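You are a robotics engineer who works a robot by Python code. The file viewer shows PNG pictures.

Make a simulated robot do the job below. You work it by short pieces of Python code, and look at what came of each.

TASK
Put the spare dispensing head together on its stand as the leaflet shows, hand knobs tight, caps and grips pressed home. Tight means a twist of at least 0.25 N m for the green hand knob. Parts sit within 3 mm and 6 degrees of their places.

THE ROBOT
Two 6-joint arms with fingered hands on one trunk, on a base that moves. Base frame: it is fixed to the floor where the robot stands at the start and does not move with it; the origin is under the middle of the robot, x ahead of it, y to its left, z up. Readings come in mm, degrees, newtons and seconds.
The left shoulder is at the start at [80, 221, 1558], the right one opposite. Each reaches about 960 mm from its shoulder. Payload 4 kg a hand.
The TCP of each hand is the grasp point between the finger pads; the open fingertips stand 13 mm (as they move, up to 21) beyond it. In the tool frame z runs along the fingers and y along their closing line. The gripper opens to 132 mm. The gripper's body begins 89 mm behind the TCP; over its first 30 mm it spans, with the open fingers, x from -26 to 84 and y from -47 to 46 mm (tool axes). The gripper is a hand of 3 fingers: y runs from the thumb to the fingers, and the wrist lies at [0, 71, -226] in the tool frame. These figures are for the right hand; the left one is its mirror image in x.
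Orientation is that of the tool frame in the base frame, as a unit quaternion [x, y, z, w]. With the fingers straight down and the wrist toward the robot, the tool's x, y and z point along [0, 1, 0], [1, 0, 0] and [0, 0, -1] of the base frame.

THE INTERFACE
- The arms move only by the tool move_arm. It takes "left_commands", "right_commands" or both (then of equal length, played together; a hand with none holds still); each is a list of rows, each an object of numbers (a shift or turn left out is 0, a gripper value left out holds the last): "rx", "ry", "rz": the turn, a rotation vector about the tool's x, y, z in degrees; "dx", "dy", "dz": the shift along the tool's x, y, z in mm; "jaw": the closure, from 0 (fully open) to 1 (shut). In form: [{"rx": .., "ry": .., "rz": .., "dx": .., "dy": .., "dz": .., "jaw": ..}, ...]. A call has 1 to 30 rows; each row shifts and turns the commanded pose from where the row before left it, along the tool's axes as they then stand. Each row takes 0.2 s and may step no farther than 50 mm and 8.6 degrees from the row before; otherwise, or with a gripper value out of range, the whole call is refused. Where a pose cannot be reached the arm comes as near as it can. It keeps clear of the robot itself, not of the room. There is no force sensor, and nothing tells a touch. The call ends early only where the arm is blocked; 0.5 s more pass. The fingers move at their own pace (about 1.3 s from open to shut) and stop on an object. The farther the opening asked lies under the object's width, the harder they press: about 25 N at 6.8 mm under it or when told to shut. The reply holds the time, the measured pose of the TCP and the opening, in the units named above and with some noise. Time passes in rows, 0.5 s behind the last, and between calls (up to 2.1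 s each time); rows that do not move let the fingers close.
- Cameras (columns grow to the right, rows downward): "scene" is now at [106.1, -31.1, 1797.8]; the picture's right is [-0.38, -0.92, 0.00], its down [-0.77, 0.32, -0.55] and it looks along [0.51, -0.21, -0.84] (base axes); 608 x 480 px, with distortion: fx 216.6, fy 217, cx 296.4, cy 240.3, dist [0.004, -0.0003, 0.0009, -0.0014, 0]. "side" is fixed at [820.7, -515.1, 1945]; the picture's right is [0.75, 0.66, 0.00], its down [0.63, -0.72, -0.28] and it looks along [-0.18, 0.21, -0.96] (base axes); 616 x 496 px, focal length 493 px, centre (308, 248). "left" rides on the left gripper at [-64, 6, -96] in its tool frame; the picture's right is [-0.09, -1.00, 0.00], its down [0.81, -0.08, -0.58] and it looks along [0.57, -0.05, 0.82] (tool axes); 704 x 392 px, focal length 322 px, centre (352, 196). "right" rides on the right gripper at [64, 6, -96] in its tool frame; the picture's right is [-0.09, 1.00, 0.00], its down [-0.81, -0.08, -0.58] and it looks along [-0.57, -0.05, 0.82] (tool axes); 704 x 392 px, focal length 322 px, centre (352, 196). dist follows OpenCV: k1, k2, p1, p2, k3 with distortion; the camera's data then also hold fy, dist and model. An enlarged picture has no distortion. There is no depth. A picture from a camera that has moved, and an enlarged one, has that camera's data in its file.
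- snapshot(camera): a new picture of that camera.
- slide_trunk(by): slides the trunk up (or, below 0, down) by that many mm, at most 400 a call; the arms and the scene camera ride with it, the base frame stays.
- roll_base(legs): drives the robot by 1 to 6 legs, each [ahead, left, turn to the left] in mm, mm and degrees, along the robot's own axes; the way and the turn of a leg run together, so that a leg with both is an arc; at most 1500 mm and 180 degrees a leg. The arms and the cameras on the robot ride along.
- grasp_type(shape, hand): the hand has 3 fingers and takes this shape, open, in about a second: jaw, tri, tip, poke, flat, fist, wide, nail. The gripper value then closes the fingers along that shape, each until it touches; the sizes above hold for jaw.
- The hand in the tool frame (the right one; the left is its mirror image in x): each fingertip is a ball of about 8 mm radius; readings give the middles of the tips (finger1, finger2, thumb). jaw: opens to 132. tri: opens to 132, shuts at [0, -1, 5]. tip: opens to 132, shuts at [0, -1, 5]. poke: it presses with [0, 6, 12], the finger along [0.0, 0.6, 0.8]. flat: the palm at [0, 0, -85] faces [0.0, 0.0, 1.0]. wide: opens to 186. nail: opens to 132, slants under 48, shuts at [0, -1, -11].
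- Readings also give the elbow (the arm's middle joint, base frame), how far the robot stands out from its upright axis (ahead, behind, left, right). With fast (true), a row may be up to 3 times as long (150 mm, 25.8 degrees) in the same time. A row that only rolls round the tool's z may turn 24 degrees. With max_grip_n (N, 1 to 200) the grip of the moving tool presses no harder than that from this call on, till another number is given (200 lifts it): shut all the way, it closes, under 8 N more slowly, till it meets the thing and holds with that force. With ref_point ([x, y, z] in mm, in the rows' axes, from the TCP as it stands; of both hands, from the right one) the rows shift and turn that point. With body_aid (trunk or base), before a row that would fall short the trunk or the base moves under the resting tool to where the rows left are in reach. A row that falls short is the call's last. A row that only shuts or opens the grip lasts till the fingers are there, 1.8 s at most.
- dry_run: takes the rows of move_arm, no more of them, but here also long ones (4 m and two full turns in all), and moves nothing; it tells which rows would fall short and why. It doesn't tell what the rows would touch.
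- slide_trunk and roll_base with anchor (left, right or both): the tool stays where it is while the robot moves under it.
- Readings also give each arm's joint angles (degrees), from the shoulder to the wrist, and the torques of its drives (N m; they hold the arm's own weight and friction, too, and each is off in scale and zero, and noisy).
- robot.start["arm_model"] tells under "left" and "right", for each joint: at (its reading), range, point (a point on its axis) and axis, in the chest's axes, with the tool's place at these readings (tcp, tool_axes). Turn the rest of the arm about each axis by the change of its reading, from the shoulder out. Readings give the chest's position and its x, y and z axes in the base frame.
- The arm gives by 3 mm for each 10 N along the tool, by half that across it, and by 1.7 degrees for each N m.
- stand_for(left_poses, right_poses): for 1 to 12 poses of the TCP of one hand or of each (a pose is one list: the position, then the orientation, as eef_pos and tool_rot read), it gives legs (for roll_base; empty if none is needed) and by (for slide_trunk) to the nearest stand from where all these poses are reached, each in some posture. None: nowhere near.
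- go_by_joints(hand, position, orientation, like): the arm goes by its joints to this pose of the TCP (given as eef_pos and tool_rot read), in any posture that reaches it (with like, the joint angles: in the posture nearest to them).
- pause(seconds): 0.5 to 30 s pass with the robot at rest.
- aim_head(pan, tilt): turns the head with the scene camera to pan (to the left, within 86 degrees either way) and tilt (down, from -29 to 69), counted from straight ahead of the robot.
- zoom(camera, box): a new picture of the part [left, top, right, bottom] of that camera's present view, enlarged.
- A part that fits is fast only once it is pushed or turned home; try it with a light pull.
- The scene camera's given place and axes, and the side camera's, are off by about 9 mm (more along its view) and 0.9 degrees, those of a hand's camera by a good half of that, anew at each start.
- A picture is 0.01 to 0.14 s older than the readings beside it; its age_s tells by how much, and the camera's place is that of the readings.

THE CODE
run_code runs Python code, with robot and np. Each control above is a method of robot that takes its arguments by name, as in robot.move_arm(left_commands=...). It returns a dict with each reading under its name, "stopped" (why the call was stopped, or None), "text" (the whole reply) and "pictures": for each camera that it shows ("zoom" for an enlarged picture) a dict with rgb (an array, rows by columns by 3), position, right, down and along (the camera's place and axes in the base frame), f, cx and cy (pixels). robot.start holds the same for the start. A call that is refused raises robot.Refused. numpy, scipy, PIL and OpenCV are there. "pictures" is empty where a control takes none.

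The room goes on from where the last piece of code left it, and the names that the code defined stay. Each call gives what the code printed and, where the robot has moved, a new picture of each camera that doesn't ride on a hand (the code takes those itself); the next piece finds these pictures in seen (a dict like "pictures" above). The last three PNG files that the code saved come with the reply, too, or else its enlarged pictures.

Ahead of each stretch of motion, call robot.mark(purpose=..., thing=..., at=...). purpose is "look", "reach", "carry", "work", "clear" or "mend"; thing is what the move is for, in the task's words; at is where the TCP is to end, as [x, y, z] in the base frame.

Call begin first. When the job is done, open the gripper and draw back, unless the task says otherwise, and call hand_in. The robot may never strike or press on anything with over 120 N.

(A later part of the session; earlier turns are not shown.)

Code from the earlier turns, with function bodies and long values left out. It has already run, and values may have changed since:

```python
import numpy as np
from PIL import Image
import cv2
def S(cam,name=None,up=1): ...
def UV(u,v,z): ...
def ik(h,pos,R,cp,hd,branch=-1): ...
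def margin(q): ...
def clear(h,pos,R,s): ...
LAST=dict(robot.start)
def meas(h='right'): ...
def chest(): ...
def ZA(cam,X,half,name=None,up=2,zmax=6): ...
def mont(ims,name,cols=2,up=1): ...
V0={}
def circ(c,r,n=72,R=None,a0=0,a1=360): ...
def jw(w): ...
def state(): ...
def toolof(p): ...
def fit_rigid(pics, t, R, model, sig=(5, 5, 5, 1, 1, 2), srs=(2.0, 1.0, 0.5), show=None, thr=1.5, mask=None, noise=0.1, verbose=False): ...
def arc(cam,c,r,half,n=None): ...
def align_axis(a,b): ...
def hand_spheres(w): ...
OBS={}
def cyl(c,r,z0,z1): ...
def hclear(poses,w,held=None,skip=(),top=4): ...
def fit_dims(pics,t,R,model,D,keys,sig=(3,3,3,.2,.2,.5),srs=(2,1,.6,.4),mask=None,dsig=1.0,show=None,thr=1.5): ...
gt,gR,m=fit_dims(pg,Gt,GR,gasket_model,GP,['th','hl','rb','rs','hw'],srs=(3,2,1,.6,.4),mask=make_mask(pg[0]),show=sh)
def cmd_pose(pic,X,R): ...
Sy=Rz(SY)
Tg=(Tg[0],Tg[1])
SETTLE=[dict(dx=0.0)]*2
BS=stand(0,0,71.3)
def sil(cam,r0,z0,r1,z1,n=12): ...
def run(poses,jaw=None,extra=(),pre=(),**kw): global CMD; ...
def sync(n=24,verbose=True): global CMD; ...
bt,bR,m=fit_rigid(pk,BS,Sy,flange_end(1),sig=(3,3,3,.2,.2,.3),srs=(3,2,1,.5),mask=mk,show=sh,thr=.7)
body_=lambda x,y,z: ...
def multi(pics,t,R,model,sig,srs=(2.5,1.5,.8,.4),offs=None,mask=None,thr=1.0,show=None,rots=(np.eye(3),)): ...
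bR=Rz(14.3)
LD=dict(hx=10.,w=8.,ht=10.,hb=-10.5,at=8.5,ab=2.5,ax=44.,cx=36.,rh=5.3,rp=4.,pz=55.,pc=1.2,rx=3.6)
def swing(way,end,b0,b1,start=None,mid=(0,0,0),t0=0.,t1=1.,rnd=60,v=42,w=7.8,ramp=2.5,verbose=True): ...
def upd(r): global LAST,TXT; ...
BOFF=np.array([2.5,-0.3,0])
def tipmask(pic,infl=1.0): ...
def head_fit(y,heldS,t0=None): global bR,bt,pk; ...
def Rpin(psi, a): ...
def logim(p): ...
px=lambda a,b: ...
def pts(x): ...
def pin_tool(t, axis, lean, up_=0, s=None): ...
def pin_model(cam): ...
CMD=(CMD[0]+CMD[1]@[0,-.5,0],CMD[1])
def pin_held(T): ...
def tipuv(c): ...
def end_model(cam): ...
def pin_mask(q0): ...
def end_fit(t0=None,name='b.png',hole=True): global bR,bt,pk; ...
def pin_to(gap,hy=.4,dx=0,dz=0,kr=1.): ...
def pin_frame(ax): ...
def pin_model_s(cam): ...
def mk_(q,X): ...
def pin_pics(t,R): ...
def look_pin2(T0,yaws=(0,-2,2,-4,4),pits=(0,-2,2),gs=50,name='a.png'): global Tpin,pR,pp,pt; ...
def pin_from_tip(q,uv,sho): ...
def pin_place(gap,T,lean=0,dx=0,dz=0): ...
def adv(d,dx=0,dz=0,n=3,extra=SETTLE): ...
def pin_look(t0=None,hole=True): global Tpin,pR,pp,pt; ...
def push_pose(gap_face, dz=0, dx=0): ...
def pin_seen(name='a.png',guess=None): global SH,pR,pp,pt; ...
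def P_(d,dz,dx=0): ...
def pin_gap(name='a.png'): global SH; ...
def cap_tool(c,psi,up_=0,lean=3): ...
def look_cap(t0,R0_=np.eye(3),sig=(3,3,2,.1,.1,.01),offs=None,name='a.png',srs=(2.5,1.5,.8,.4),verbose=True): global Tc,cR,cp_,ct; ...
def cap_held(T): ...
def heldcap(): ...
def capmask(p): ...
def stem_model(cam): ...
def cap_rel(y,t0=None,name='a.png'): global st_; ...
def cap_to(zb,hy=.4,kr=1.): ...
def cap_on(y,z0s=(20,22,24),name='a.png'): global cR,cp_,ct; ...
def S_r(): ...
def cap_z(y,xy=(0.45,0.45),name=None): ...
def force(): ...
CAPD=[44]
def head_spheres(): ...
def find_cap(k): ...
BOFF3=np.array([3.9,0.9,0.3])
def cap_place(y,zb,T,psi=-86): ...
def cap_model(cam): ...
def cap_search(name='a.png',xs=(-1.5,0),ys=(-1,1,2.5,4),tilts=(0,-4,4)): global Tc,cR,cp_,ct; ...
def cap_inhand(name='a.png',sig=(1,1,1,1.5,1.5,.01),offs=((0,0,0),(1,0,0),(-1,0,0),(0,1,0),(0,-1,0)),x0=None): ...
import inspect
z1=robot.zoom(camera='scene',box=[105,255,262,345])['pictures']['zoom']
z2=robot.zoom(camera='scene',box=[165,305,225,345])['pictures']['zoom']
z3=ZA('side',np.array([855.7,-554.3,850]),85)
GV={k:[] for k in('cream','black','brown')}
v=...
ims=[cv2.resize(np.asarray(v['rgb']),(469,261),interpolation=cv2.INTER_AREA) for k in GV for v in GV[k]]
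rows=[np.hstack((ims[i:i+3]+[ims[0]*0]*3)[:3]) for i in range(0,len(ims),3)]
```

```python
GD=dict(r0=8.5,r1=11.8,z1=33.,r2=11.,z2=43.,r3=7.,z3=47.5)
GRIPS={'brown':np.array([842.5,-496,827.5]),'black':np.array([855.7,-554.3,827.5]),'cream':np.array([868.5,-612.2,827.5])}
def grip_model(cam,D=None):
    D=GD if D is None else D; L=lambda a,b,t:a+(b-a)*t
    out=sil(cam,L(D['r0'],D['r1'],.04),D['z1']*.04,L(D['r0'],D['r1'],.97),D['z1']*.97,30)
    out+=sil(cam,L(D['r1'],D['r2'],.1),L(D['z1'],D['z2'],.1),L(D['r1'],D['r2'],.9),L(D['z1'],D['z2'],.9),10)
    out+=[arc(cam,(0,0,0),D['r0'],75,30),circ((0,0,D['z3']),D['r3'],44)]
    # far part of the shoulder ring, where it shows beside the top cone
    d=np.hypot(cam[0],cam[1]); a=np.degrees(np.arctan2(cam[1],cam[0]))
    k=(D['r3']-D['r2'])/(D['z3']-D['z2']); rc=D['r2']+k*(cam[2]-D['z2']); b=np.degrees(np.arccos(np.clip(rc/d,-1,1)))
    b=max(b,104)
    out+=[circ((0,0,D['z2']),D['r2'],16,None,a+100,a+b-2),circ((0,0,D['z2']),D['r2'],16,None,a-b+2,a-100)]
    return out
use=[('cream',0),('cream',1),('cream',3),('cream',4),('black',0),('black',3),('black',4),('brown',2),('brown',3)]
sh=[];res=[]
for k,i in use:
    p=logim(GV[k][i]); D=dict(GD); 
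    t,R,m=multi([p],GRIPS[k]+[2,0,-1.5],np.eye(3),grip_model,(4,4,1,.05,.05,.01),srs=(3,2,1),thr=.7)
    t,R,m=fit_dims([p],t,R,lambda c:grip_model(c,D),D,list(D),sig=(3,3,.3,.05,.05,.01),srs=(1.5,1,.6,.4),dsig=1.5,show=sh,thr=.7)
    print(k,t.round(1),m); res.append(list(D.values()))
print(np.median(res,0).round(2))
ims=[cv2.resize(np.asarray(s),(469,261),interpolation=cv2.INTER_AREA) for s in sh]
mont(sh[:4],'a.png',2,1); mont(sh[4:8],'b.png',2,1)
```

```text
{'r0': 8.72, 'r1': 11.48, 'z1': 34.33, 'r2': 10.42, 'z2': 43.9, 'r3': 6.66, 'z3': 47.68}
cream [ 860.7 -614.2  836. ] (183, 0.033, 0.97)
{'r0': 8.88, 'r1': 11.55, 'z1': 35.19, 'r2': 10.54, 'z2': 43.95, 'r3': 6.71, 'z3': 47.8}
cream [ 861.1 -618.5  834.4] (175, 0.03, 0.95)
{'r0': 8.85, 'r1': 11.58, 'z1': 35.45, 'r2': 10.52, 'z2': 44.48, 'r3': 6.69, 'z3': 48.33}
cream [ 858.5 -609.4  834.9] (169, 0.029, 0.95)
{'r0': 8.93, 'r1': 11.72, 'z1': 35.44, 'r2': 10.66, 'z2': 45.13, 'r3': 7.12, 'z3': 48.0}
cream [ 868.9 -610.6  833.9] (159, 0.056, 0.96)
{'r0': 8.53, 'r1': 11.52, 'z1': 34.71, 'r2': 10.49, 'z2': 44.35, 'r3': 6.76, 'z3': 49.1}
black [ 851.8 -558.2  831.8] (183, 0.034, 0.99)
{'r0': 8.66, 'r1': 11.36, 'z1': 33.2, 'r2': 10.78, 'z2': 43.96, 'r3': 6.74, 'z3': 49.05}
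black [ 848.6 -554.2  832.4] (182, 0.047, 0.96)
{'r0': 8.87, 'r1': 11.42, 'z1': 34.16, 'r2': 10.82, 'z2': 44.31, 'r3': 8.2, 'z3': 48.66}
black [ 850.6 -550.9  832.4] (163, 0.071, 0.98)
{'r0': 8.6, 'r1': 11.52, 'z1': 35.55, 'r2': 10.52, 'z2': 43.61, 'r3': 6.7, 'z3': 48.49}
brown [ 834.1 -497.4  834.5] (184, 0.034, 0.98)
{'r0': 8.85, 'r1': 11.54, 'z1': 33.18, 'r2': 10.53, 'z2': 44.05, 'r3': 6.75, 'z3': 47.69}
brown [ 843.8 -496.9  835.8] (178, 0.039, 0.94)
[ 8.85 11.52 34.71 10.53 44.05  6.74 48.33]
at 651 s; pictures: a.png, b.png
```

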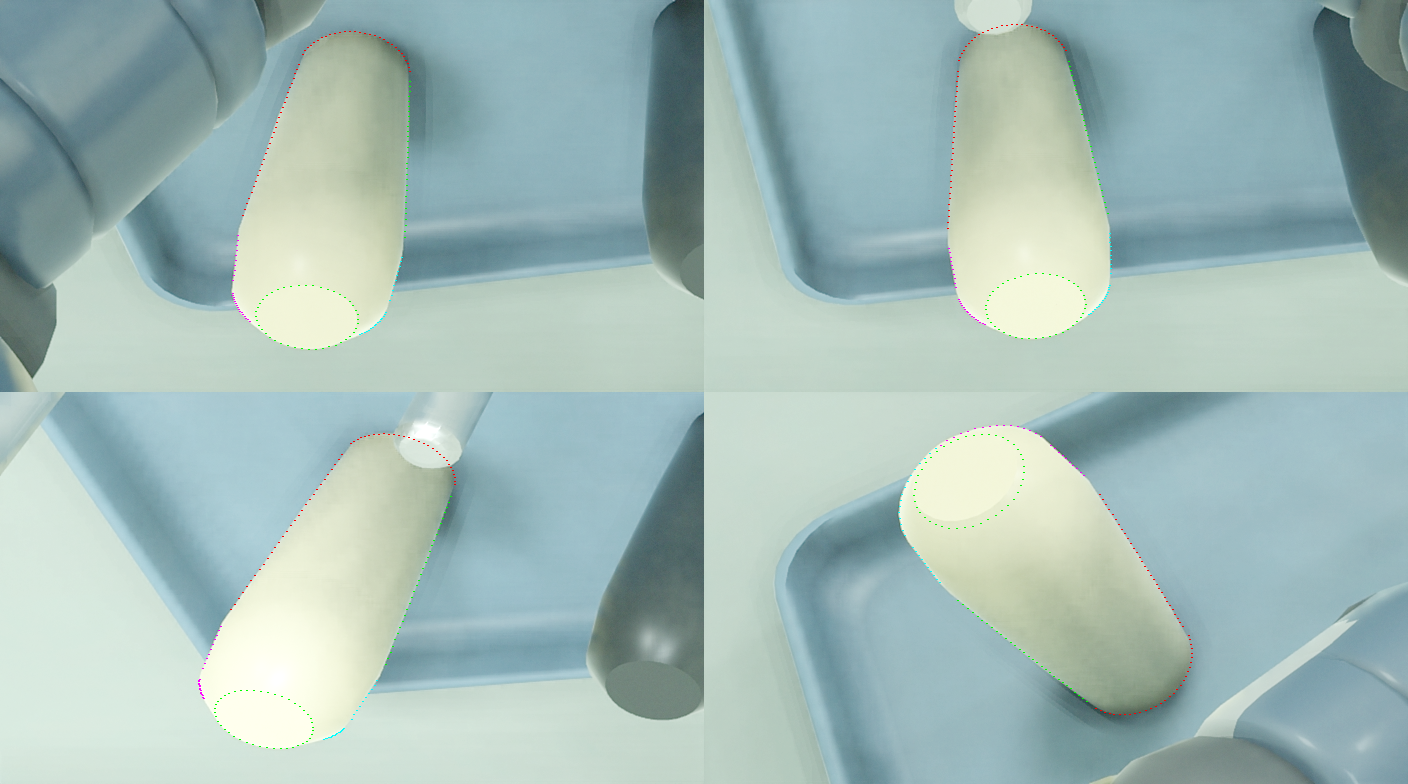

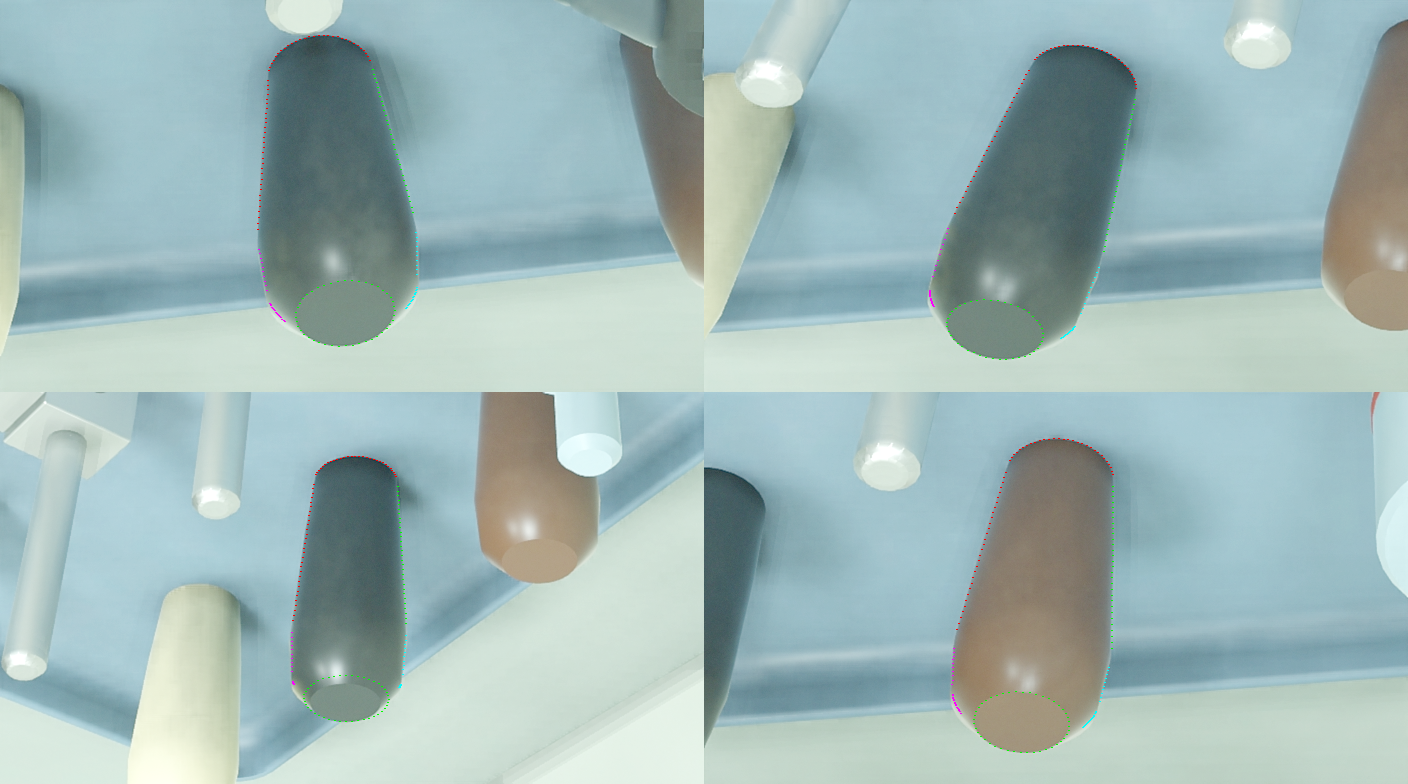

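```python
GD.update(r0=9.1,r1=12.,z1=36.2,r2=11.,z2=46.,r3=7.,z3=50.)
res=[]
for k,i in use:
    p=logim(GV[k][i]); 
    t,R,m=multi([p],GRIPS[k]+[2,0,-1.5],np.eye(3),grip_model,(4,4,2,.05,.05,.01),srs=(3,2,1,.5),thr=.7)
    print(k,t.round(1),m,end=' '); D=dict(GD)
    t,R,m=fit_dims([p],t,R,lambda c:grip_model(c,D),D,[x for x in D if x!='r1'],sig=(3,3,2,.05,.05,.01),srs=(.8,.5,.3),dsig=.7,thr=.7); res.append(list(D.values()))
print(np.median(res,0).round(2))
GG=33.; GIN=np.array([0,2.,4.6])
def grip_tool(c,psi,up_=0,lean=3):
    R=Rpin(psi,lean); return (np.asarray(c,float)+[0,0,GG+up_]-R@GIN,R)
def grip_obs(c): return [cyl(c,10.5,c[2],c[2]+20),cyl(c,12,c[2]+20,c[2]+46.5),cyl(c,9,c[2]+46,c[2]+50)]
print(OBS['cream'],OBS['lL'],BS,BOFF,BOFF3)
for k in GRIPS: OBS[k]=grip_obs(GRIPS[k])
cp,hd=chest()
for k in('cream','black','brown'):
    for psi in(-180,-165,-150,-140,-130,-120,-105,-90):
        g=grip_tool(GRIPS[k],psi); r=ik('right',*g,cp,hd,-1)
        if r is None: continue
        print(k,psi,r['q'].round(),round(margin(r['q'])),np.round(clear('right',*g,r)),hclear([g],32,skip=(k,),top=2))
```

```text
cream [ 868.5 -615.3  827.8] (184, 0.054, 0.93) {'r0': 9.18, 'z1': 36.18, 'r2': 10.91, 'z2': 46.01, 'r3': 6.94, 'z3': 49.99}
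cream [ 867.2 -617.2  827.2] (175, 0.05, 0.96) {'r0': 9.25, 'z1': 36.72, 'r2': 10.95, 'z2': 45.79, 'r3': 6.96, 'z3': 49.83}
cream [ 867.6 -614.1  826.8] (170, 0.066, 0.94) {'r0': 9.2, 'z1': 36.71, 'r2': 10.89, 'z2': 46.01, 'r3': 6.94, 'z3': 50.0}
cream [ 870.9 -614.2  828.6] (182, 0.069, 0.96) {'r0': 9.15, 'z1': 36.3, 'r2': 10.93, 'z2': 46.07, 'r3': 6.92, 'z3': 50.15}
black [ 858.7 -556.7  824.1] (155, 0.055, 0.9) {'r0': 8.92, 'z1': 36.36, 'r2': 10.92, 'z2': 46.34, 'r3': 7.03, 'z3': 51.28}
black [ 856.3 -556.6  825.7] (168, 0.112, 0.75) {'r0': 9.04, 'z1': 36.48, 'r2': 11.05, 'z2': 45.95, 'r3': 7.02, 'z3': 51.03}
black [ 854.5 -554.5  828.8] (162, 0.104, 0.77) {'r0': 9.09, 'z1': 36.21, 'r2': 10.97, 'z2': 47.56, 'r3': 7.03, 'z3': 51.28}
brown [ 843.  -498.1  826.1] (164, 0.067, 0.95) {'r0': 8.95, 'z1': 37.04, 'r2': 10.92, 'z2': 45.48, 'r3': 6.96, 'z3': 50.53}
brown [ 845.9 -498.4  827.7] (182, 0.064, 0.88) {'r0': 9.22, 'z1': 35.46, 'r2': 10.93, 'z2': 46.43, 'r3': 7.0, 'z3': 50.3}
[ 9.15 12.   36.36 10.93 46.01  6.96 50.3 ]
[('c', array([ 868.539612  , -612.16950386]), 11.5, 827.5, 874)] [('c', array([655.20897141,  33.46509302]), 4, np.float64(958.2377082321435), np.float64(1017.2377082321435)), ('b', array([655.20897141,  33.46509302, 958.23770823]), array([[ 0.9694854 , -0.24514907,  0.        ],
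       [ 0.24514907,  0.9694854 ,  0.        ],
       [ 0.        ,  0.        ,  1.        ]]), array([-10.,  -8., -11.]), array([10.,  8., 11.])), ('b', array([655.20897141,  33.46509302, 958.23770823]), array([[ 0.9694854 , -0.24514907,  0.        ],
       [ 0.24514907,  0.9694854 ,  0.        ],
       [ 0.        ,  0.        ,  1.        ]]), array([10., -8.,  1.]), array([45.,  8.,  9.]))] [ 6.98399747e+02 -6.88924975e-01  9.47137708e+02] [ 2.5 -0.3  0. ] [3.9 0.9 0.3]
cream -180 [ 68.  29.  53.  20. -50. 146.] 26 [302.  53.] [('tray', 23.7), ('black', 30.7)]
cream -165 [ 69.  31.  49.  29. -55. 126.] 38 [310.  54.] [('tray', 23.7), ('black', 37.0)]
cream -150 [ 70.  34.  44.  35. -62. 110.] 37 [320.  54.] [('tray', 23.7), ('black', 30.3)]
cream -140 [ 70.  37.  40.  38. -66.  99.] 37 [328.  45.] [('tray', 23.7), ('black', 24.5)]
cream -130 [ 70.  40.  34.  39. -71.  89.] 32 [337.  37.] [('black', 18.6), ('tray', 23.7)]
cream -120 [ 71.  45.  25.  39. -73.  79.] 23 [351.  30.] [('black', 12.9), ('tray', 23.7)]
black -180 [ 62.  24.  61.  15. -51. 154.] 18 [278.  55.] [('tray', 23.7), ('brown', 31.0)]
black -165 [ 63.  25.  59.  26. -56. 134.] 38 [283.  57.] [('tray', 23.7), ('cream', 26.6)]
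black -150 [ 64.  28.  56.  33. -63. 117.] 43 [289.  57.] [('cream', 18.9), ('tray', 23.7)]
black -140 [ 65.  29.  52.  36. -68. 107.] 42 [293.  47.] [('cream', 13.1), ('tray', 23.7)]
black -130 [ 65.  32.  49.  37. -73.  97.] 42 [297.  39.] [('cream', 7.6), ('brown', 19.1)]
black -120 [ 66.  34.  45.  38. -77.  88.] 38 [303.  33.] [('cream', 3.4), ('brown', 13.3)]
black -105 [ 65.  39.  36.  37. -83.  74.] 32 [312.  26.] [('cream', 1.1), ('brown', 5.8)]
black -90 [ 65.  45.  25.  34. -87.  60.] 23 [328.  24.] [('brown', 2.0), ('cream', 4.5)]
brown -180 [ 56.  20.  67.  11. -52. 162.] 10 [252.  58.] [('tray', 23.7), ('black', 33.4)]
brown -165 [ 57.  21.  66.  22. -56. 142.] 30 [259.  60.] [('tray', 23.7), ('black', 27.2)]
brown -150 [ 58.  23.  63.  30. -62. 125.] 47 [266.  60.] [('black', 19.5), ('tray', 23.7)]
brown -140 [ 59.  25.  60.  33. -67. 114.] 48 [269.  50.] [('black', 13.7), ('tray', 23.7)]
brown -130 [ 60.  26.  58.  36. -72. 104.] 43 [271.  42.] [('black', 8.2), ('tray', 23.7)]
brown -120 [ 60.  28.  54.  37. -77.  95.] 38 [274.  36.] [('black', 3.9), ('tray', 23.7)]
brown -105 [ 60.  32.  49.  37. -84.  82.] 31 [277.  29.] [('black', 1.5), ('tray', 23.7)]
brown -90 [ 60.  36.  42.  35. -91.  68.] 24 [282.  27.] [('black', 4.8), ('tray', 23.7)]
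at 651 s; pictures: none, as the robot has not moved
```

```python
GD.update(r0=9.15,r1=12.,z1=36.2,r2=10.95,z2=46.,r3=6.97,z3=50.1)
OBS['cR']=[cyl(body_(0,-44,0)+Sy@BOFF,9,BS[2]+20,BS[2]+39.5)]; CAPD.append(-44)
def post_(y,z): return body_(-36,y,z)+Sy@BOFF3
sv=dict(OBS)
OBS['gL']=grip_obs(post_(44,45))
for psi in(-86,-100,-110,-116,-122):
    for zb in(58,50,45):
        g=grip_tool(post_(0,zb),psi); r=ik('right',*g,cp,hd,-1)
        print(psi,zb,r['q'].round(),round(margin(r['q'])),np.round(clear('right',*g,r)),'w17',hclear([g],17,skip=('lM',),top=2),'w27',hclear([g],27,skip=('lM',),top=2))
for y in(44,0,-44):
    for psi in(-100,-110,-116):
        g=grip_tool(post_(y,115),psi); r=ik('right',*g,cp,hd,-1); g2=grip_tool(post_(y,50),psi); r2=ik('right',*g2,cp,hd,-1)
        print(y,psi,r['q'].round(),round(margin(r['q'])),np.round(clear('right',*g,r)),r2['q'].round(),round(margin(r2['q'])),np.round(clear('right',*g2,r2)))
OBS.pop('gL')
```

```text
-86 58 [  6.  33.  77.  31. -88. 127.] 27 [ 59. 116.] w17 [('gL', 2.2), ('lL', 20.5)] w27 [('gL', -2.1), ('lL', 17.1)]
-86 50 [  6.  33.  76.  31. -87. 126.] 28 [ 57. 116.] w17 [('gL', -2.4), ('lL', 15.3)] w27 [('gL', -6.1), ('lL', 11.1)]
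-86 45 [  6.  33.  75.  31. -87. 126.] 28 [ 55. 116.] w17 [('gL', -4.8), ('lL', 12.5)] w27 [('gL', -8.8), ('lL', 8.3)]
-100 58 [  5.  31.  80.  25. -83. 140.] 32 [ 59. 116.] w17 [('gL', 3.3), ('lL', 21.3)] w27 [('gL', -0.5), ('lL', 18.2)]
-100 50 [  5.  31.  79.  25. -82. 139.] 33 [ 57. 116.] w17 [('gL', -1.0), ('lL', 16.3)] w27 [('gL', -3.9), ('lL', 12.6)]
-100 45 [  5.  31.  78.  25. -81. 139.] 33 [ 55. 116.] w17 [('gL', -3.2), ('lL', 13.8)] w27 [('gL', -6.2), ('lL', 10.0)]
-110 58 [  4.  30.  81.  19. -80. 149.] 23 [ 60. 119.] w17 [('gL', 5.3), ('lL', 22.7)] w27 [('gL', 2.3), ('lL', 20.1)]
-110 50 [  4.  30.  80.  19. -79. 149.] 23 [ 57. 119.] w17 [('gL', 1.7), ('lL', 17.9)] w27 [('gL', -0.3), ('lL', 14.9)]
-110 45 [  4.  30.  80.  19. -78. 149.] 23 [ 56. 119.] w17 [('gL', -0.2), ('lR', 14.9)] w27 [('gL', -2.0), ('lR', 12.2)]
-116 58 [  4.  30.  82.  16. -78. 155.] 17 [ 60. 122.] w17 [('gL', 6.9), ('lL', 23.8)] w27 [('gL', 4.4), ('lR', 20.7)]
-116 50 [  4.  29.  81.  16. -77. 155.] 17 [ 58. 122.] w17 [('gL', 3.8), ('lR', 18.2)] w27 [('gL', 2.2), ('lR', 15.3)]
-116 45 [  4.  29.  81.  16. -76. 155.] 17 [ 57. 122.] w17 [('gL', 2.1), ('lR', 14.6)] w27 [('gL', 0.9), ('lR', 11.9)]
-122 58 [  3.  29.  83.  12. -77. 161.] 11 [ 61. 125.] w17 [('gL', 8.7), ('lR', 23.4)] w27 [('gL', 6.8), ('lR', 20.6)]
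-122 50 [  3.  29.  82.  12. -76. 161.] 11 [ 59. 125.] w17 [('gL', 6.1), ('lR', 18.0)] w27 [('gL', 5.0), ('lR', 15.3)]
-122 45 [  3.  29.  81.  12. -75. 161.] 11 [ 58. 125.] w17 [('gL', 4.8), ('lR', 14.7)] w27 [('gL', 4.0), ('lR', 12.2)]
44 -100 [  2.  38.  78.  23. -86. 145.] 27 [ 87. 119.] [  2.  35.  72.  23. -78. 141.] 31 [ 60. 119.]
44 -110 [  1.  37.  79.  17. -83. 154.] 18 [ 86. 122.] [  1.  34.  73.  18. -75. 151.] 21 [ 60. 122.]
44 -116 [  0.  37.  80.  13. -82. 160.] 12 [ 86. 125.] [  0.  34.  74.  14. -73. 158.] 14 [ 61. 125.]
0 -100 [  5.  34.  85.  24. -90. 143.] 25 [ 79. 116.] [  5.  31.  79.  25. -82. 139.] 33 [ 57. 116.]
0 -110 [  4.  33.  86.  19. -87. 152.] 20 [ 79. 119.] [  4.  30.  80.  19. -79. 149.] 23 [ 57. 119.]
0 -116 [  4.  33.  87.  15. -86. 157.] 15 [ 79. 122.] [  4.  29.  81.  16. -77. 155.] 17 [ 58. 122.]
-44 -100 [  9.  31.  90.  26. -94. 141.] 21 [ 81. 113.] [  9.  27.  84.  26. -85. 137.] 30 [ 64. 113.]
-44 -110 [  8.  30.  92.  21. -91. 150.] 22 [ 81. 116.] [  8.  26.  86.  21. -82. 146.] 26 [ 65. 116.]
-44 -116 [  8.  30.  93.  18. -89. 155.] 17 [ 80. 118.] [  8.  26.  87.  18. -80. 152.] 20 [ 65. 118.]
at 651 s; pictures: none, as the robot has not moved
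```

```python
sync(40)
ims=[S('right')]+[logim(ZA('right',bt+bR@[-36,y,45],40))['rgb'] for y in(44,0)]
mont(ims,'a.png',2,1)
hov=grip_tool(GRIPS['cream']+[0,-2,-1],-160,32)
poses,qs=swing([CMD[0]+[0,0,85],UV(700,-260,1060),UV(720,-520,1000),hov[0]+[0,0,45]],hov,-1,-1,t0=.15,t1=.85,rnd=60,v=38,ramp=3)
n=len(poses); W=np.interp(np.arange(n),[0,5,12,n],[8,8,32,32])
print(hclear(poses[2:],W[2:],top=6)); print(np.array([p[0] for p in poses]).round()[[0,1,2,3,4,5,-4,-3,-2,-1]]); print(qs[::3].round())
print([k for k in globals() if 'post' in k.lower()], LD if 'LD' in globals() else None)
```

```text
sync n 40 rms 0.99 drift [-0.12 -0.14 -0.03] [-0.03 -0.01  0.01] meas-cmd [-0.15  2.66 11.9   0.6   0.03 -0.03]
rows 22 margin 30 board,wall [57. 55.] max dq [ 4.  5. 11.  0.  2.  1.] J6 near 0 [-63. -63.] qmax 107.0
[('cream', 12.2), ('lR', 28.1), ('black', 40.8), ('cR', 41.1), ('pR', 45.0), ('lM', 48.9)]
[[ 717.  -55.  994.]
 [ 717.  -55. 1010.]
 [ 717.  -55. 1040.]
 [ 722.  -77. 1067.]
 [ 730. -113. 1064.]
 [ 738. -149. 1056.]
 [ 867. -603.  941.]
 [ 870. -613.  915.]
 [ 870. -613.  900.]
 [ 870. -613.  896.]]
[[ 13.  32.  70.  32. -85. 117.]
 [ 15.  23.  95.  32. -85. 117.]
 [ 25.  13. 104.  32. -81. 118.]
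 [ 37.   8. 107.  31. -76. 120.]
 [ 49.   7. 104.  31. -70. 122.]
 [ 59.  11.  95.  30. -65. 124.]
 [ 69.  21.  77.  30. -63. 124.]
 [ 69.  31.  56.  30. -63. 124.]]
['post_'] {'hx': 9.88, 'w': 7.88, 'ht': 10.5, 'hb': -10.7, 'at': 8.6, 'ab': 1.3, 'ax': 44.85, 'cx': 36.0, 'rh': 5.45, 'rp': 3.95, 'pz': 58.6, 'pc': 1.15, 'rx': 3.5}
at 651 s; pictures: scene, side, a.png
```

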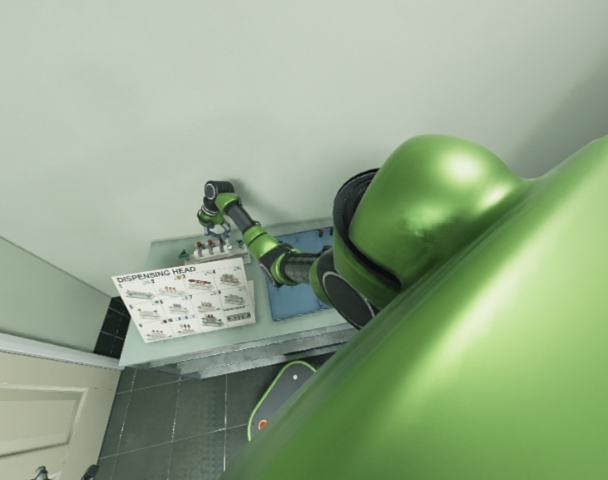

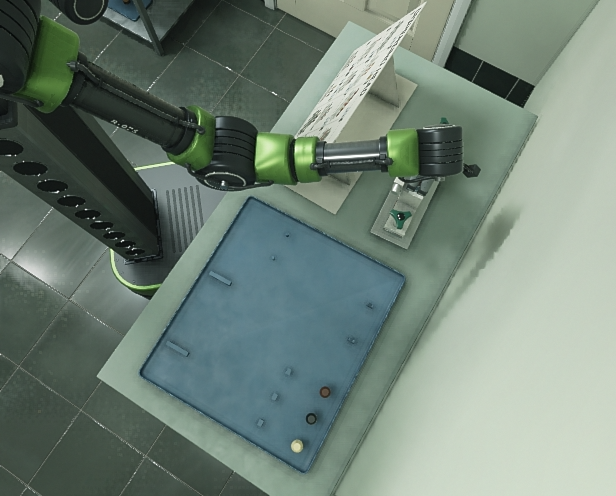

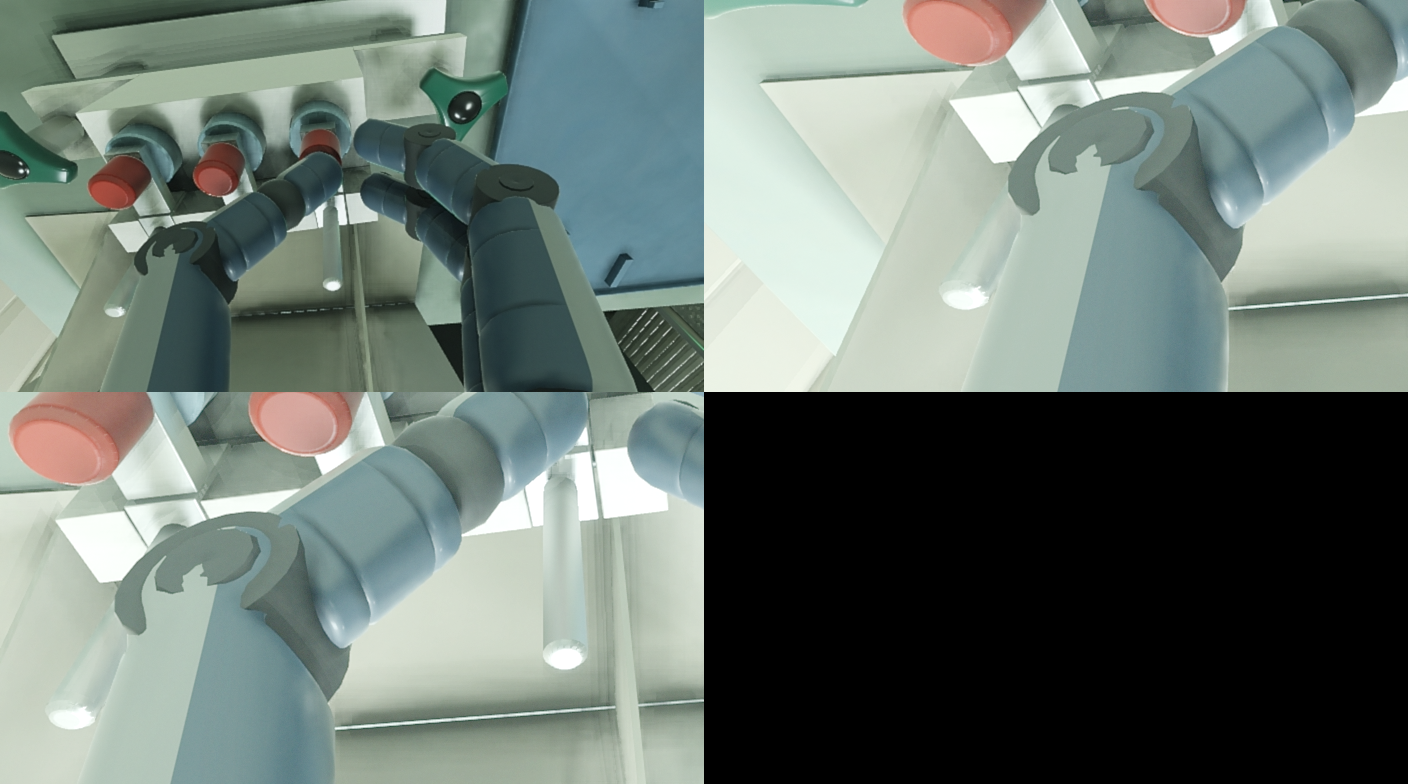

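```python
def post_model(cam):  # origin on the pin's axis
    return sil(cam,3.95,16,3.95,56,36)+[circ((0,0,58.6),2.8,24),arc(cam,(0,0,57.45),3.95,-85,20)]
def post_fit(y,pic=None,mask=None,show=None,sig=(.05,.15,.05,1,1.5,.01)):
    o=bt+bR@[-36,y,11.1]; q=[logim(ZA('right',o+[0,0,36],30))] if pic is None else pic
    tm=tipmask(q[0]); mk=tm if mask is None else (lambda a,X:tm(a,X)&mask(a,X))
    a,b,m=fit_rigid(q,o,bR,post_model,sig,srs=(1.5,.8,.4),mask=mk,thr=.5,show=show)
    top=a+b@[0,0,58.6]; print('post',y,'top in body',(bR.T@(top-bt)-[-36,y,0]).round(2),m); return top,b
sh=[]
for y in(-44,44): post_fit(y,show=sh)
mont(sh,'a.png',2,1)
```

```text
post -44 top in body [-0.23  0.82 69.73] (114, 0.047, 0.95)
post 44 top in body [-0.39  1.34 69.69] (29, 0.054, 0.79)
at 651 s; pictures: a.png
```

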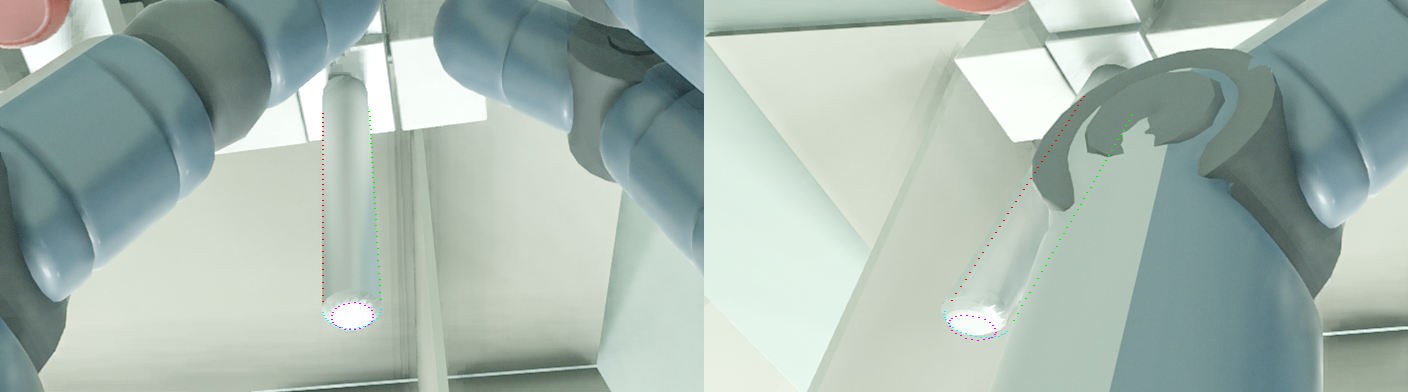

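```python
run([(CMD[0]+[0,0,-2],CMD[1])],extra=[{}]); print('F',force().round(1))
hov=grip_tool(GRIPS['cream']+[0,-2,-1],-160,32)
poses,qs=swing([CMD[0]+[0,0,87],UV(700,-260,1060),UV(720,-520,1000),hov[0]+[0,0,45]],hov,-1,-1,t0=.15,t1=.85,rnd=60,v=38,ramp=3)
n=len(poses); W=np.interp(np.arange(n),[0,5,12,n],[8,8,33,33])
robot.mark(purpose='reach',thing='cream grip',at=[float(v) for v in grip_tool(GRIPS['cream'],-160)[0]])
run(poses,jaw=[jw(w) for w in W],extra=SETTLE); sync(40)
def look_grip(t0,R0_=np.eye(3),sig=(3,3,1.5,.1,.1,.01),offs=None,name='a.png',srs=(2.5,1.5,.8,.4)):
    global gp_,gt,gR,Tg
    gp_=[logim(ZA('right',t0+R0_@[0,0,29],27))]; sh=[]
    gt,gR,m=multi(gp_,t0,R0_,grip_model,sig,srs=srs,offs=offs,mask=tipmask(gp_[0]),thr=.7,show=sh)
    t,R=toolof(gp_[0]); Tg=(R.T@(gt-t),R.T@gR)
    print('grip',gt.round(2),'axis',gR[:,2].round(3),m,'grip point in tool',(Tg[0]+Tg[1][:,2]*GG).round(2),'bottom',Tg[0].round(2),'w',LAST['right_width'])
    for k,tp in enumerate(LAST['right_fingertips']):
        d=np.array(tp)-Tg[0]; s=d@Tg[1][:,2]; e=d-s*Tg[1][:,2]; print('  tip',k,'h',s.round(1),'r',np.linalg.norm(e).round(1),end='')
    print()
    if name: mont(sh+[S('right')],name,2,1)
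    return sh
sh=look_grip(GRIPS['cream']+[0,-2,-1])
```

```text
rows 2 {'D': 639, 'm': 30, 'b': 55, 'w': 74, 'dq': 0, 'q6': -85}
t 651.3 tcp [ 717.   -52.6 1001.1] uv [ 697.  -176.1 1001.1] psi -86.07 zaxis [ 0.0107 -0.0551 -0.9984] w 7.1 tips [[12.3, 11.4, 4.9], [-12.3, 12.1, 5.8], [-0.5, -10.8, 3.2]] 
 q [12.8, 32.3, 0.0, 70.7, 33.0, -86.4, 118.0] tq [-0.55, 8.41, -0.08, -2.21, -0.79, 0.26, -0.24] chest z 1486.7
 off [-0.2  2.5 14.2] [ 0.97 -0.16 -0.02]
F [ 2.  -5.3 32.2]
rows 22 margin 30 board,wall [57. 55.] max dq [ 4.  5. 11.  0.  2.  1.] J6 near 0 [-62.9 -62.9] qmax 107.0
rows 24 {'D': 670, 'm': 30, 'b': 57, 'w': 55, 'dq': 11, 'q6': -85}
t 656.4 tcp [ 871.2 -612.1  895.4] uv [ 751.9 -753.8  895.4] psi -159.88 zaxis [-0.0462 -0.0241 -0.9986] w 32.1 tips [[12.5, 24.7, 5.3], [-11.2, 24.2, 6.3], [0.2, -25.7, 3.2]] 
 q [69.8, 29.9, 0.0, 57.3, 30.2, -63.8, 124.0] tq [0.06, 24.59, -0.02, 10.41, 0.12, 0.26, 0.03] chest z 1485.8
 off [ 0.8  1.  -0.6] [0.12 0.05 0.11]
sync n 40 rms 0.94 drift [ 0.05  0.37 -0.68] [-0.04  0.12 -0.05] meas-cmd [ 0.71  0.61  0.09  0.16 -0.06  0.17]
grip [ 873.13 -616.8   826.76] axis [ 0.004 -0.002  1.   ] (180, 0.054, 0.89) grip point in tool [ 2.9  -0.04 34.44] bottom [ 2.74 -1.68 67.4 ] w 32.1
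  tip 0 h 63.4 r 25.1  tip 1 h 62.2 r 26.9  tip 2 h 62.9 r 27.3
at 656 s; pictures: scene, side, a.png
```

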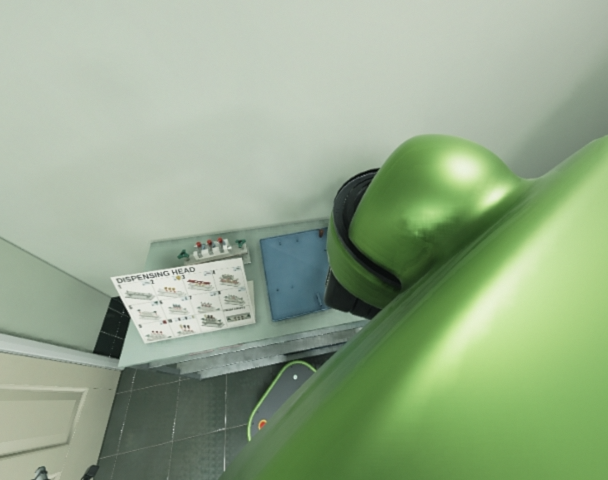

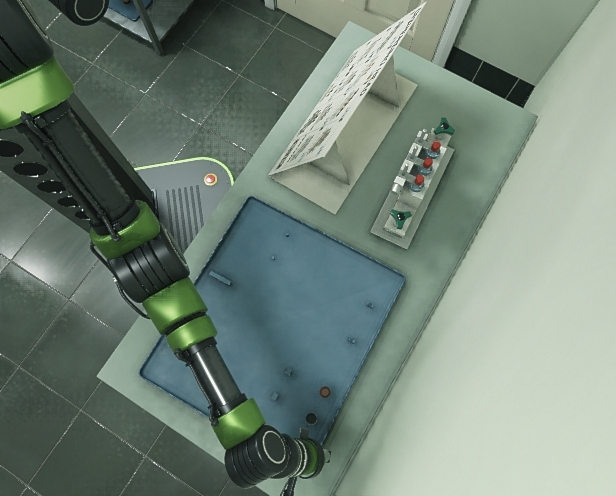

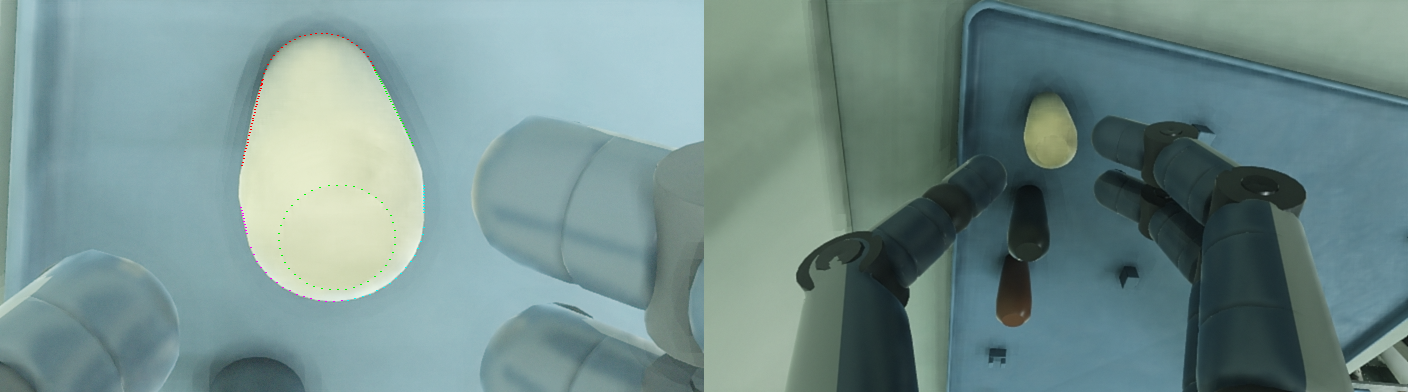

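```python
GP={}
for k in('black','brown'):
    q=[logim(ZA('right',GRIPS[k]+[4,-4,25],30))]
    a,b,m=multi(q,GRIPS[k]+[4,-4,-1],np.eye(3),grip_model,(3,3,.5,.1,.1,.01),mask=tipmask(q[0]),thr=.7); print(k,a.round(1),m); GP[k]=a
g=cmd_pose(gp_[0],*grip_tool(gt,-160,0)); g=(g[0]+.4*(meas()[0]-CMD[0]),g[1]); print((g[0]-CMD[0]).round(2))
run([(np.r_[g[0][:2],g[0][2]+22],g[1]),(g[0]+[0,0,10],g[1]),(g[0]+[0,0,2.5],g[1]),g],extra=SETTLE)
sh=look_grip(gt)
```

```text
black [ 860.1 -558.3  826.2] (181, 0.092, 0.86)
brown [ 846.8 -499.1  825.6] (153, 0.065, 0.9)
[  1.98  -2.   -29.87]
rows 6 {'D': 686, 'm': 37, 'b': 312, 'w': 53, 'dq': 3, 'q6': -62}
t 658.0 tcp [ 873.3 -614.3  865.1] uv [ 753.6 -756.4  865.1] psi -160.24 zaxis [-0.0473 -0.0257 -0.9986] w 32.1 tips [[12.5, 24.7, 5.3], [-11.2, 24.2, 6.3], [0.2, -25.7, 3.2]] 
 q [69.9, 32.0, 0.0, 48.7, 31.8, -58.3, 120.6] tq [0.27, 24.21, -0.13, 9.91, 0.14, 0.3, -0.02] chest z 1485.8
 off [ 0.8  0.4 -0.3] [-0.01 -0.09 -0.06]
grip [ 874.21 -616.07  826.77] axis [ 0.004 -0.001  1.   ] (179, 0.038, 0.92) grip point in tool [0.22 1.56 4.64] bottom [ 0.17 -0.16 37.59] w 32.1
  tip 0 h 33.6 r 26.2  tip 1 h 32.5 r 25.4  tip 2 h 33.0 r 27.3
at 658 s; pictures: scene, side, a.png
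```

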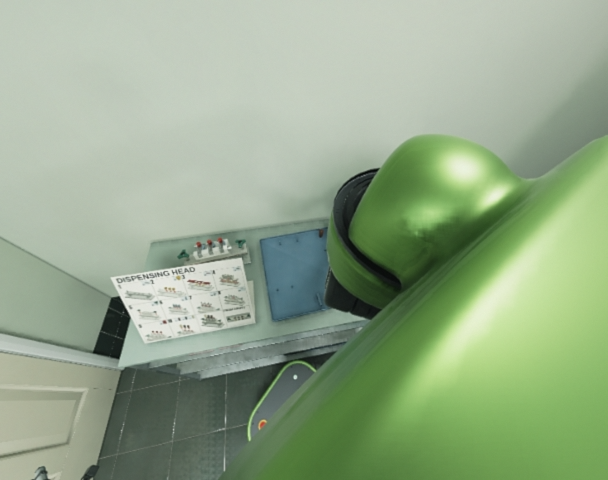

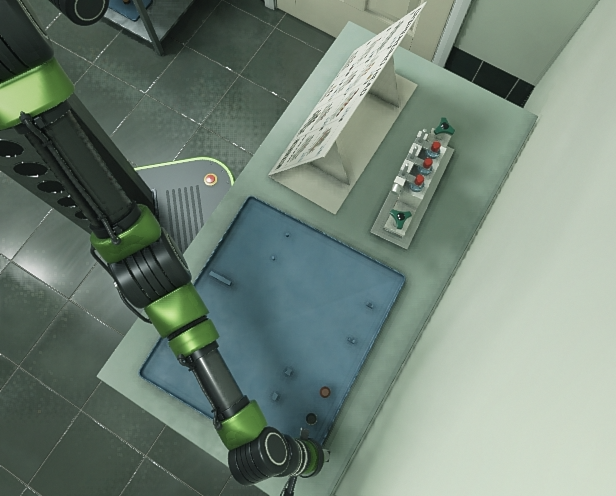

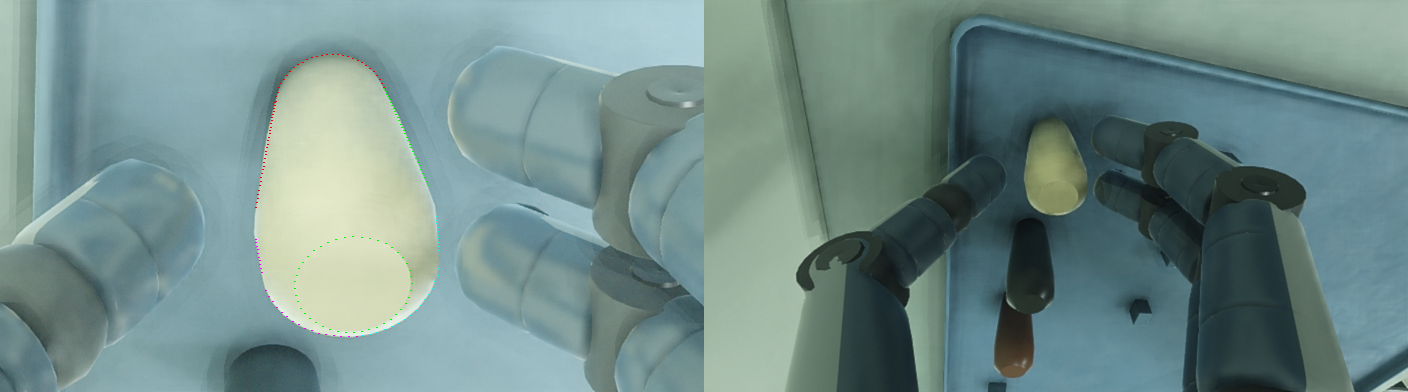

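```python
upd(robot.move_arm(right_commands=[dict(jaw=jw(12))],max_grip_n=6)); state()
sh=look_grip(gt,sig=(1.5,1.5,.7,2,2,.01),offs=[(0,0,0),(1,0,0),(-1,0,0),(0,1,0),(0,-1,0)],srs=(1.5,.8,.4))
```

```text
t 659.2 tcp [ 873.2 -614.4  865. ] uv [ 753.5 -756.4  865. ] psi -160.39 zaxis [-0.049  -0.0246 -0.9985] w 17.8 tips [[11.5, 16.5, 5.3], [-12.4, 17.9, 5.1], [0.0, -16.0, 4.6]] 
 q [69.9, 32.0, 0.0, 48.7, 31.8, -58.3, 120.6] tq [0.27, 24.58, -0.15, 10.17, 0.15, 0.3, 0.0] chest z 1485.8
grip [ 873.56 -616.19  827.85] axis [-0.008 -0.016  1.   ] (143, 0.035, 0.97) grip point in tool [0.23 2.7  3.53] bottom [-0.07  0.4  36.45] w 17.8
  tip 0 h 32.3 r 17.9  tip 1 h 32.4 r 19.8  tip 2 h 30.6 r 18.6
at 659 s; pictures: scene, side, a.png
```

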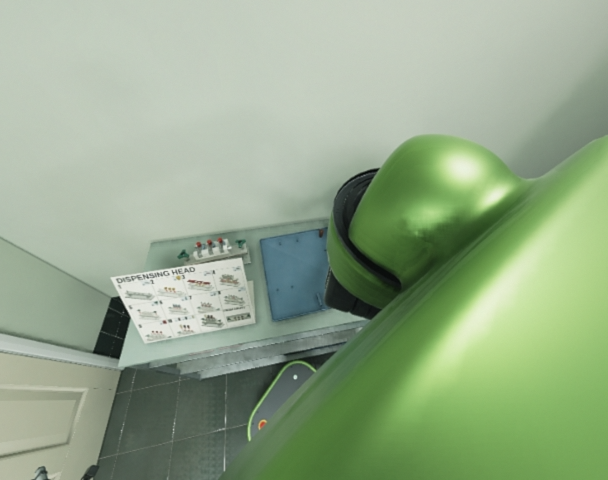

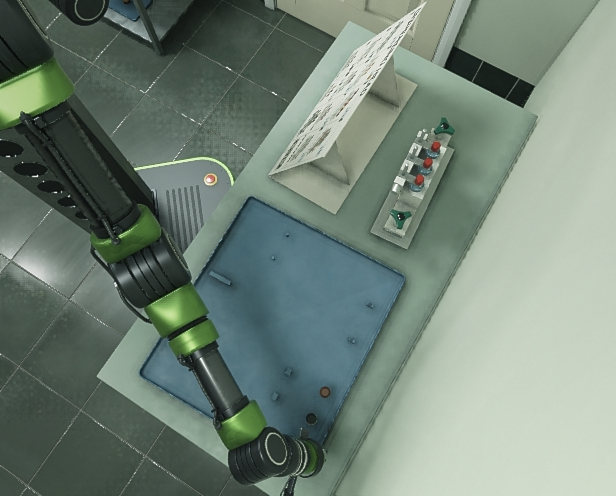

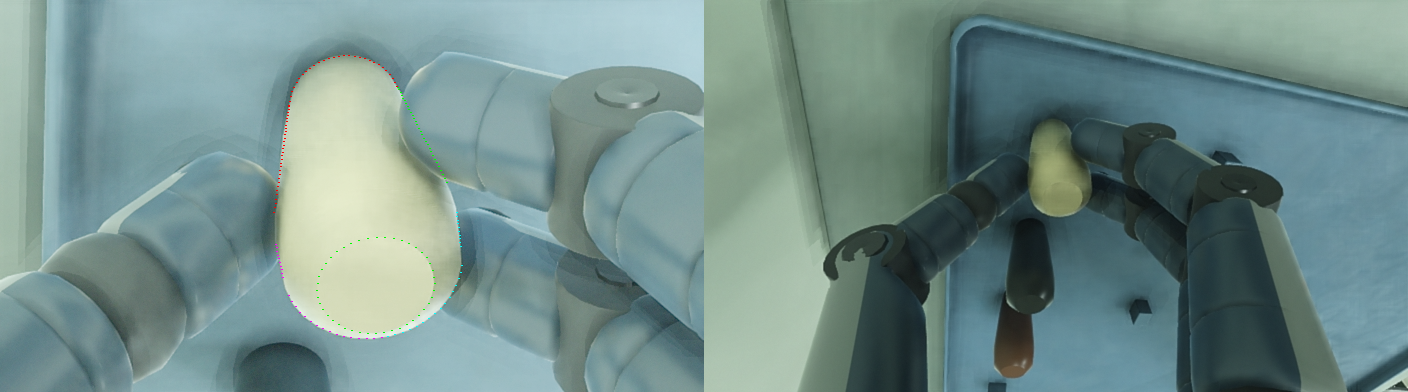

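```python
def heldgrip(infl=0): return np.array([[*(Tg[0]+Tg[1][:,2]*z),r+infl] for z,r in[(4,9.6),(11,10.2),(19,10.8),(27,11.4),(36,12),(42,11.4)]])
def grip_place(y,zb,T,psi=-116):
    R=Rpin(psi,3); R=align_axis(R@T[1][:,2],np.array([0,0,1.]))@R
    return (post_(y,zb)-R@T[0],R)
OBS.pop('cream'); sync(40)
for k in GP: OBS[k]=grip_obs(GP[k]+[-2,1,1])
hov=grip_place(44,105,Tg,-110)
poses,qs=swing([CMD[0]+[0,0,110],UV(715,-480,1050),UV(690,-220,1112),hov[0]+[0,0,22]],hov,-1,-1,t0=.12,t1=.85,rnd=60,v=38,ramp=3)
print(hclear(poses[1:],17,held=heldgrip(),top=6)); print(np.array([p[0] for p in poses]).round()[[0,1,2,3,4,5,-5,-4,-3,-2,-1]]); print(qs[::3].round())
```

```text
sync n 40 rms 0.97 drift [-0.16 -0.16  0.09] [ 0.04 -0.08  0.09] meas-cmd [ 0.89  0.47 -0.53  0.    0.09 -0.31]
rows 25 margin 18 board,wall [79. 54.] max dq [ 4.  5. 12.  1.  2.  3.] J6 near 0 [-57.9 -57.9] qmax 114.0
[('tray', 11.2), ('lL', 29.6), ('black', 35.4), ('lM', 47.3), ('lR', 55.8), ('cL', 64.8)]
[[ 872. -615.  869.]
 [ 872. -615.  881.]
 [ 872. -615.  910.]
 [ 871. -611.  947.]
 [ 865. -591.  977.]
 [ 854. -558.  992.]
 [ 688.  -32. 1111.]
 [ 672.    3. 1111.]
 [ 660.   31. 1110.]
 [ 657.   38. 1095.]
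 [ 657.   38. 1089.]]
[[ 70.  31.  51.  32. -58. 120.]
 [ 69.  17.  81.  32. -58. 120.]
 [ 61.   9. 100.  30. -61. 125.]
 [ 50.   5. 110.  26. -66. 132.]
 [ 38.   6. 114.  23. -72. 139.]
 [ 25.  12. 112.  20. -77. 146.]
 [ 14.  21. 105.  17. -81. 152.]
 [  3.  31.  91.  16. -82. 154.]
 [ -0.  37.  78.  16. -82. 154.]]
at 659 s; pictures: scene, side
```

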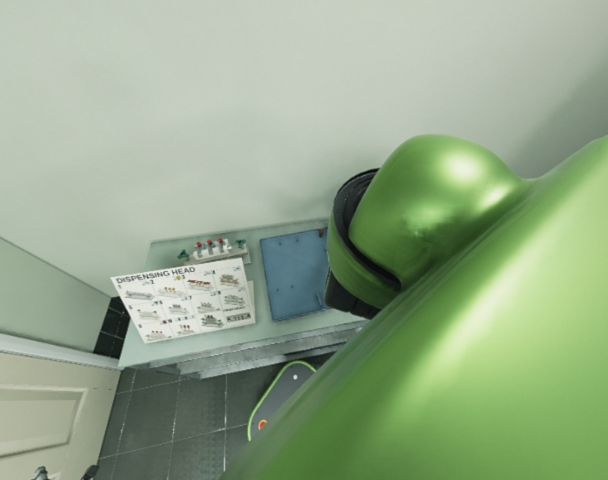

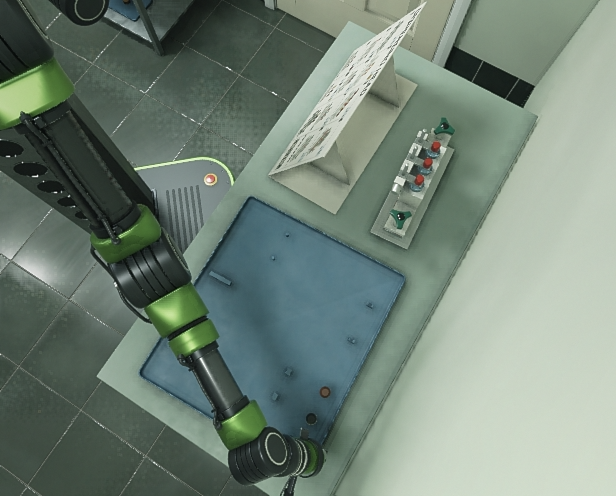

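```python
poses,qs=swing([CMD[0]+[0,0,100],UV(715,-480,1040),UV(685,-230,1100)],hov,-1,-1,t0=.12,t1=.88,rnd=60,v=38,ramp=3)
print(hclear(poses[1:],17,held=heldgrip(),top=4))
robot.mark(purpose='carry',thing='cream grip onto the left lever post',at=[float(v) for v in grip_place(44,55,Tg,-110)[0]])
run(poses,extra=SETTLE); sync(40)
def grip_inhand(name=None,sig=(1,1,.5,1.5,1.5,.01)):
    t,R=toolof(S_r()); return look_grip(t+R@Tg[0],R@Tg[1],sig=sig,offs=[(0,0,0),(.8,0,0),(-.8,0,0),(0,.8,0),(0,-.8,0)],srs=(1.2,.7,.35),name=name)
s1=grip_inhand()
s2=head_fit(44,heldgrip(),BS+Sy@[4.5,0.5,0])
mont(s1+[S('right')]+s2,'a.png',2,1)
```

```text
rows 25 margin 18 board,wall [74. 54.] max dq [ 4.  5. 11.  1.  2.  2.] J6 near 0 [-57.9 -57.9] qmax 113.0
[('tray', 10.5), ('lL', 29.6), ('lM', 34.3), ('black', 35.4)]
rows 27 {'D': 680, 'm': 18, 'b': 74, 'w': 54, 'dq': 11, 'q6': -82}
t 665.4 tcp [ 657.4   36.7 1089.1] uv [ 653.8  -77.8 1089.1] psi -110.45 zaxis [-0.0022 -0.0681 -0.9977] w 16.5 tips [[12.3, 15.6, 3.9], [-12.4, 17.9, 5.1], [0.2, -14.9, 3.9]] 
 q [0.1, 35.8, 0.0, 80.4, 15.7, -83.3, 154.6] tq [0.75, 25.72, -0.2, 10.4, 0.08, 0.51, -0.04] chest z 1485.8
 off [ 0.9 -1.2  0.3] [ 0.13 -0.09 -0.41]
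sync n 40 rms 0.98 drift [0.46 0.02 0.57] [ 0.    0.07 -0.03] meas-cmd [ 0.41 -1.23 -0.24  0.13 -0.16 -0.38]
grip [ 659.73   34.85 1052.36] axis [-0.041  0.021  0.999] (132, 0.024, 0.98) grip point in tool [0.45 2.71 3.79] bottom [ 1.49  0.94 36.73] w 16.5
  tip 0 h 33.2 r 17.5  tip 1 h 32.9 r 19.9  tip 2 h 32.0 r 17.6
head [5.14 0.5  0.75] [14.29  0.07  0.  ] (397, 0.031, 1.0)
at 665 s; pictures: scene, side, a.png
```

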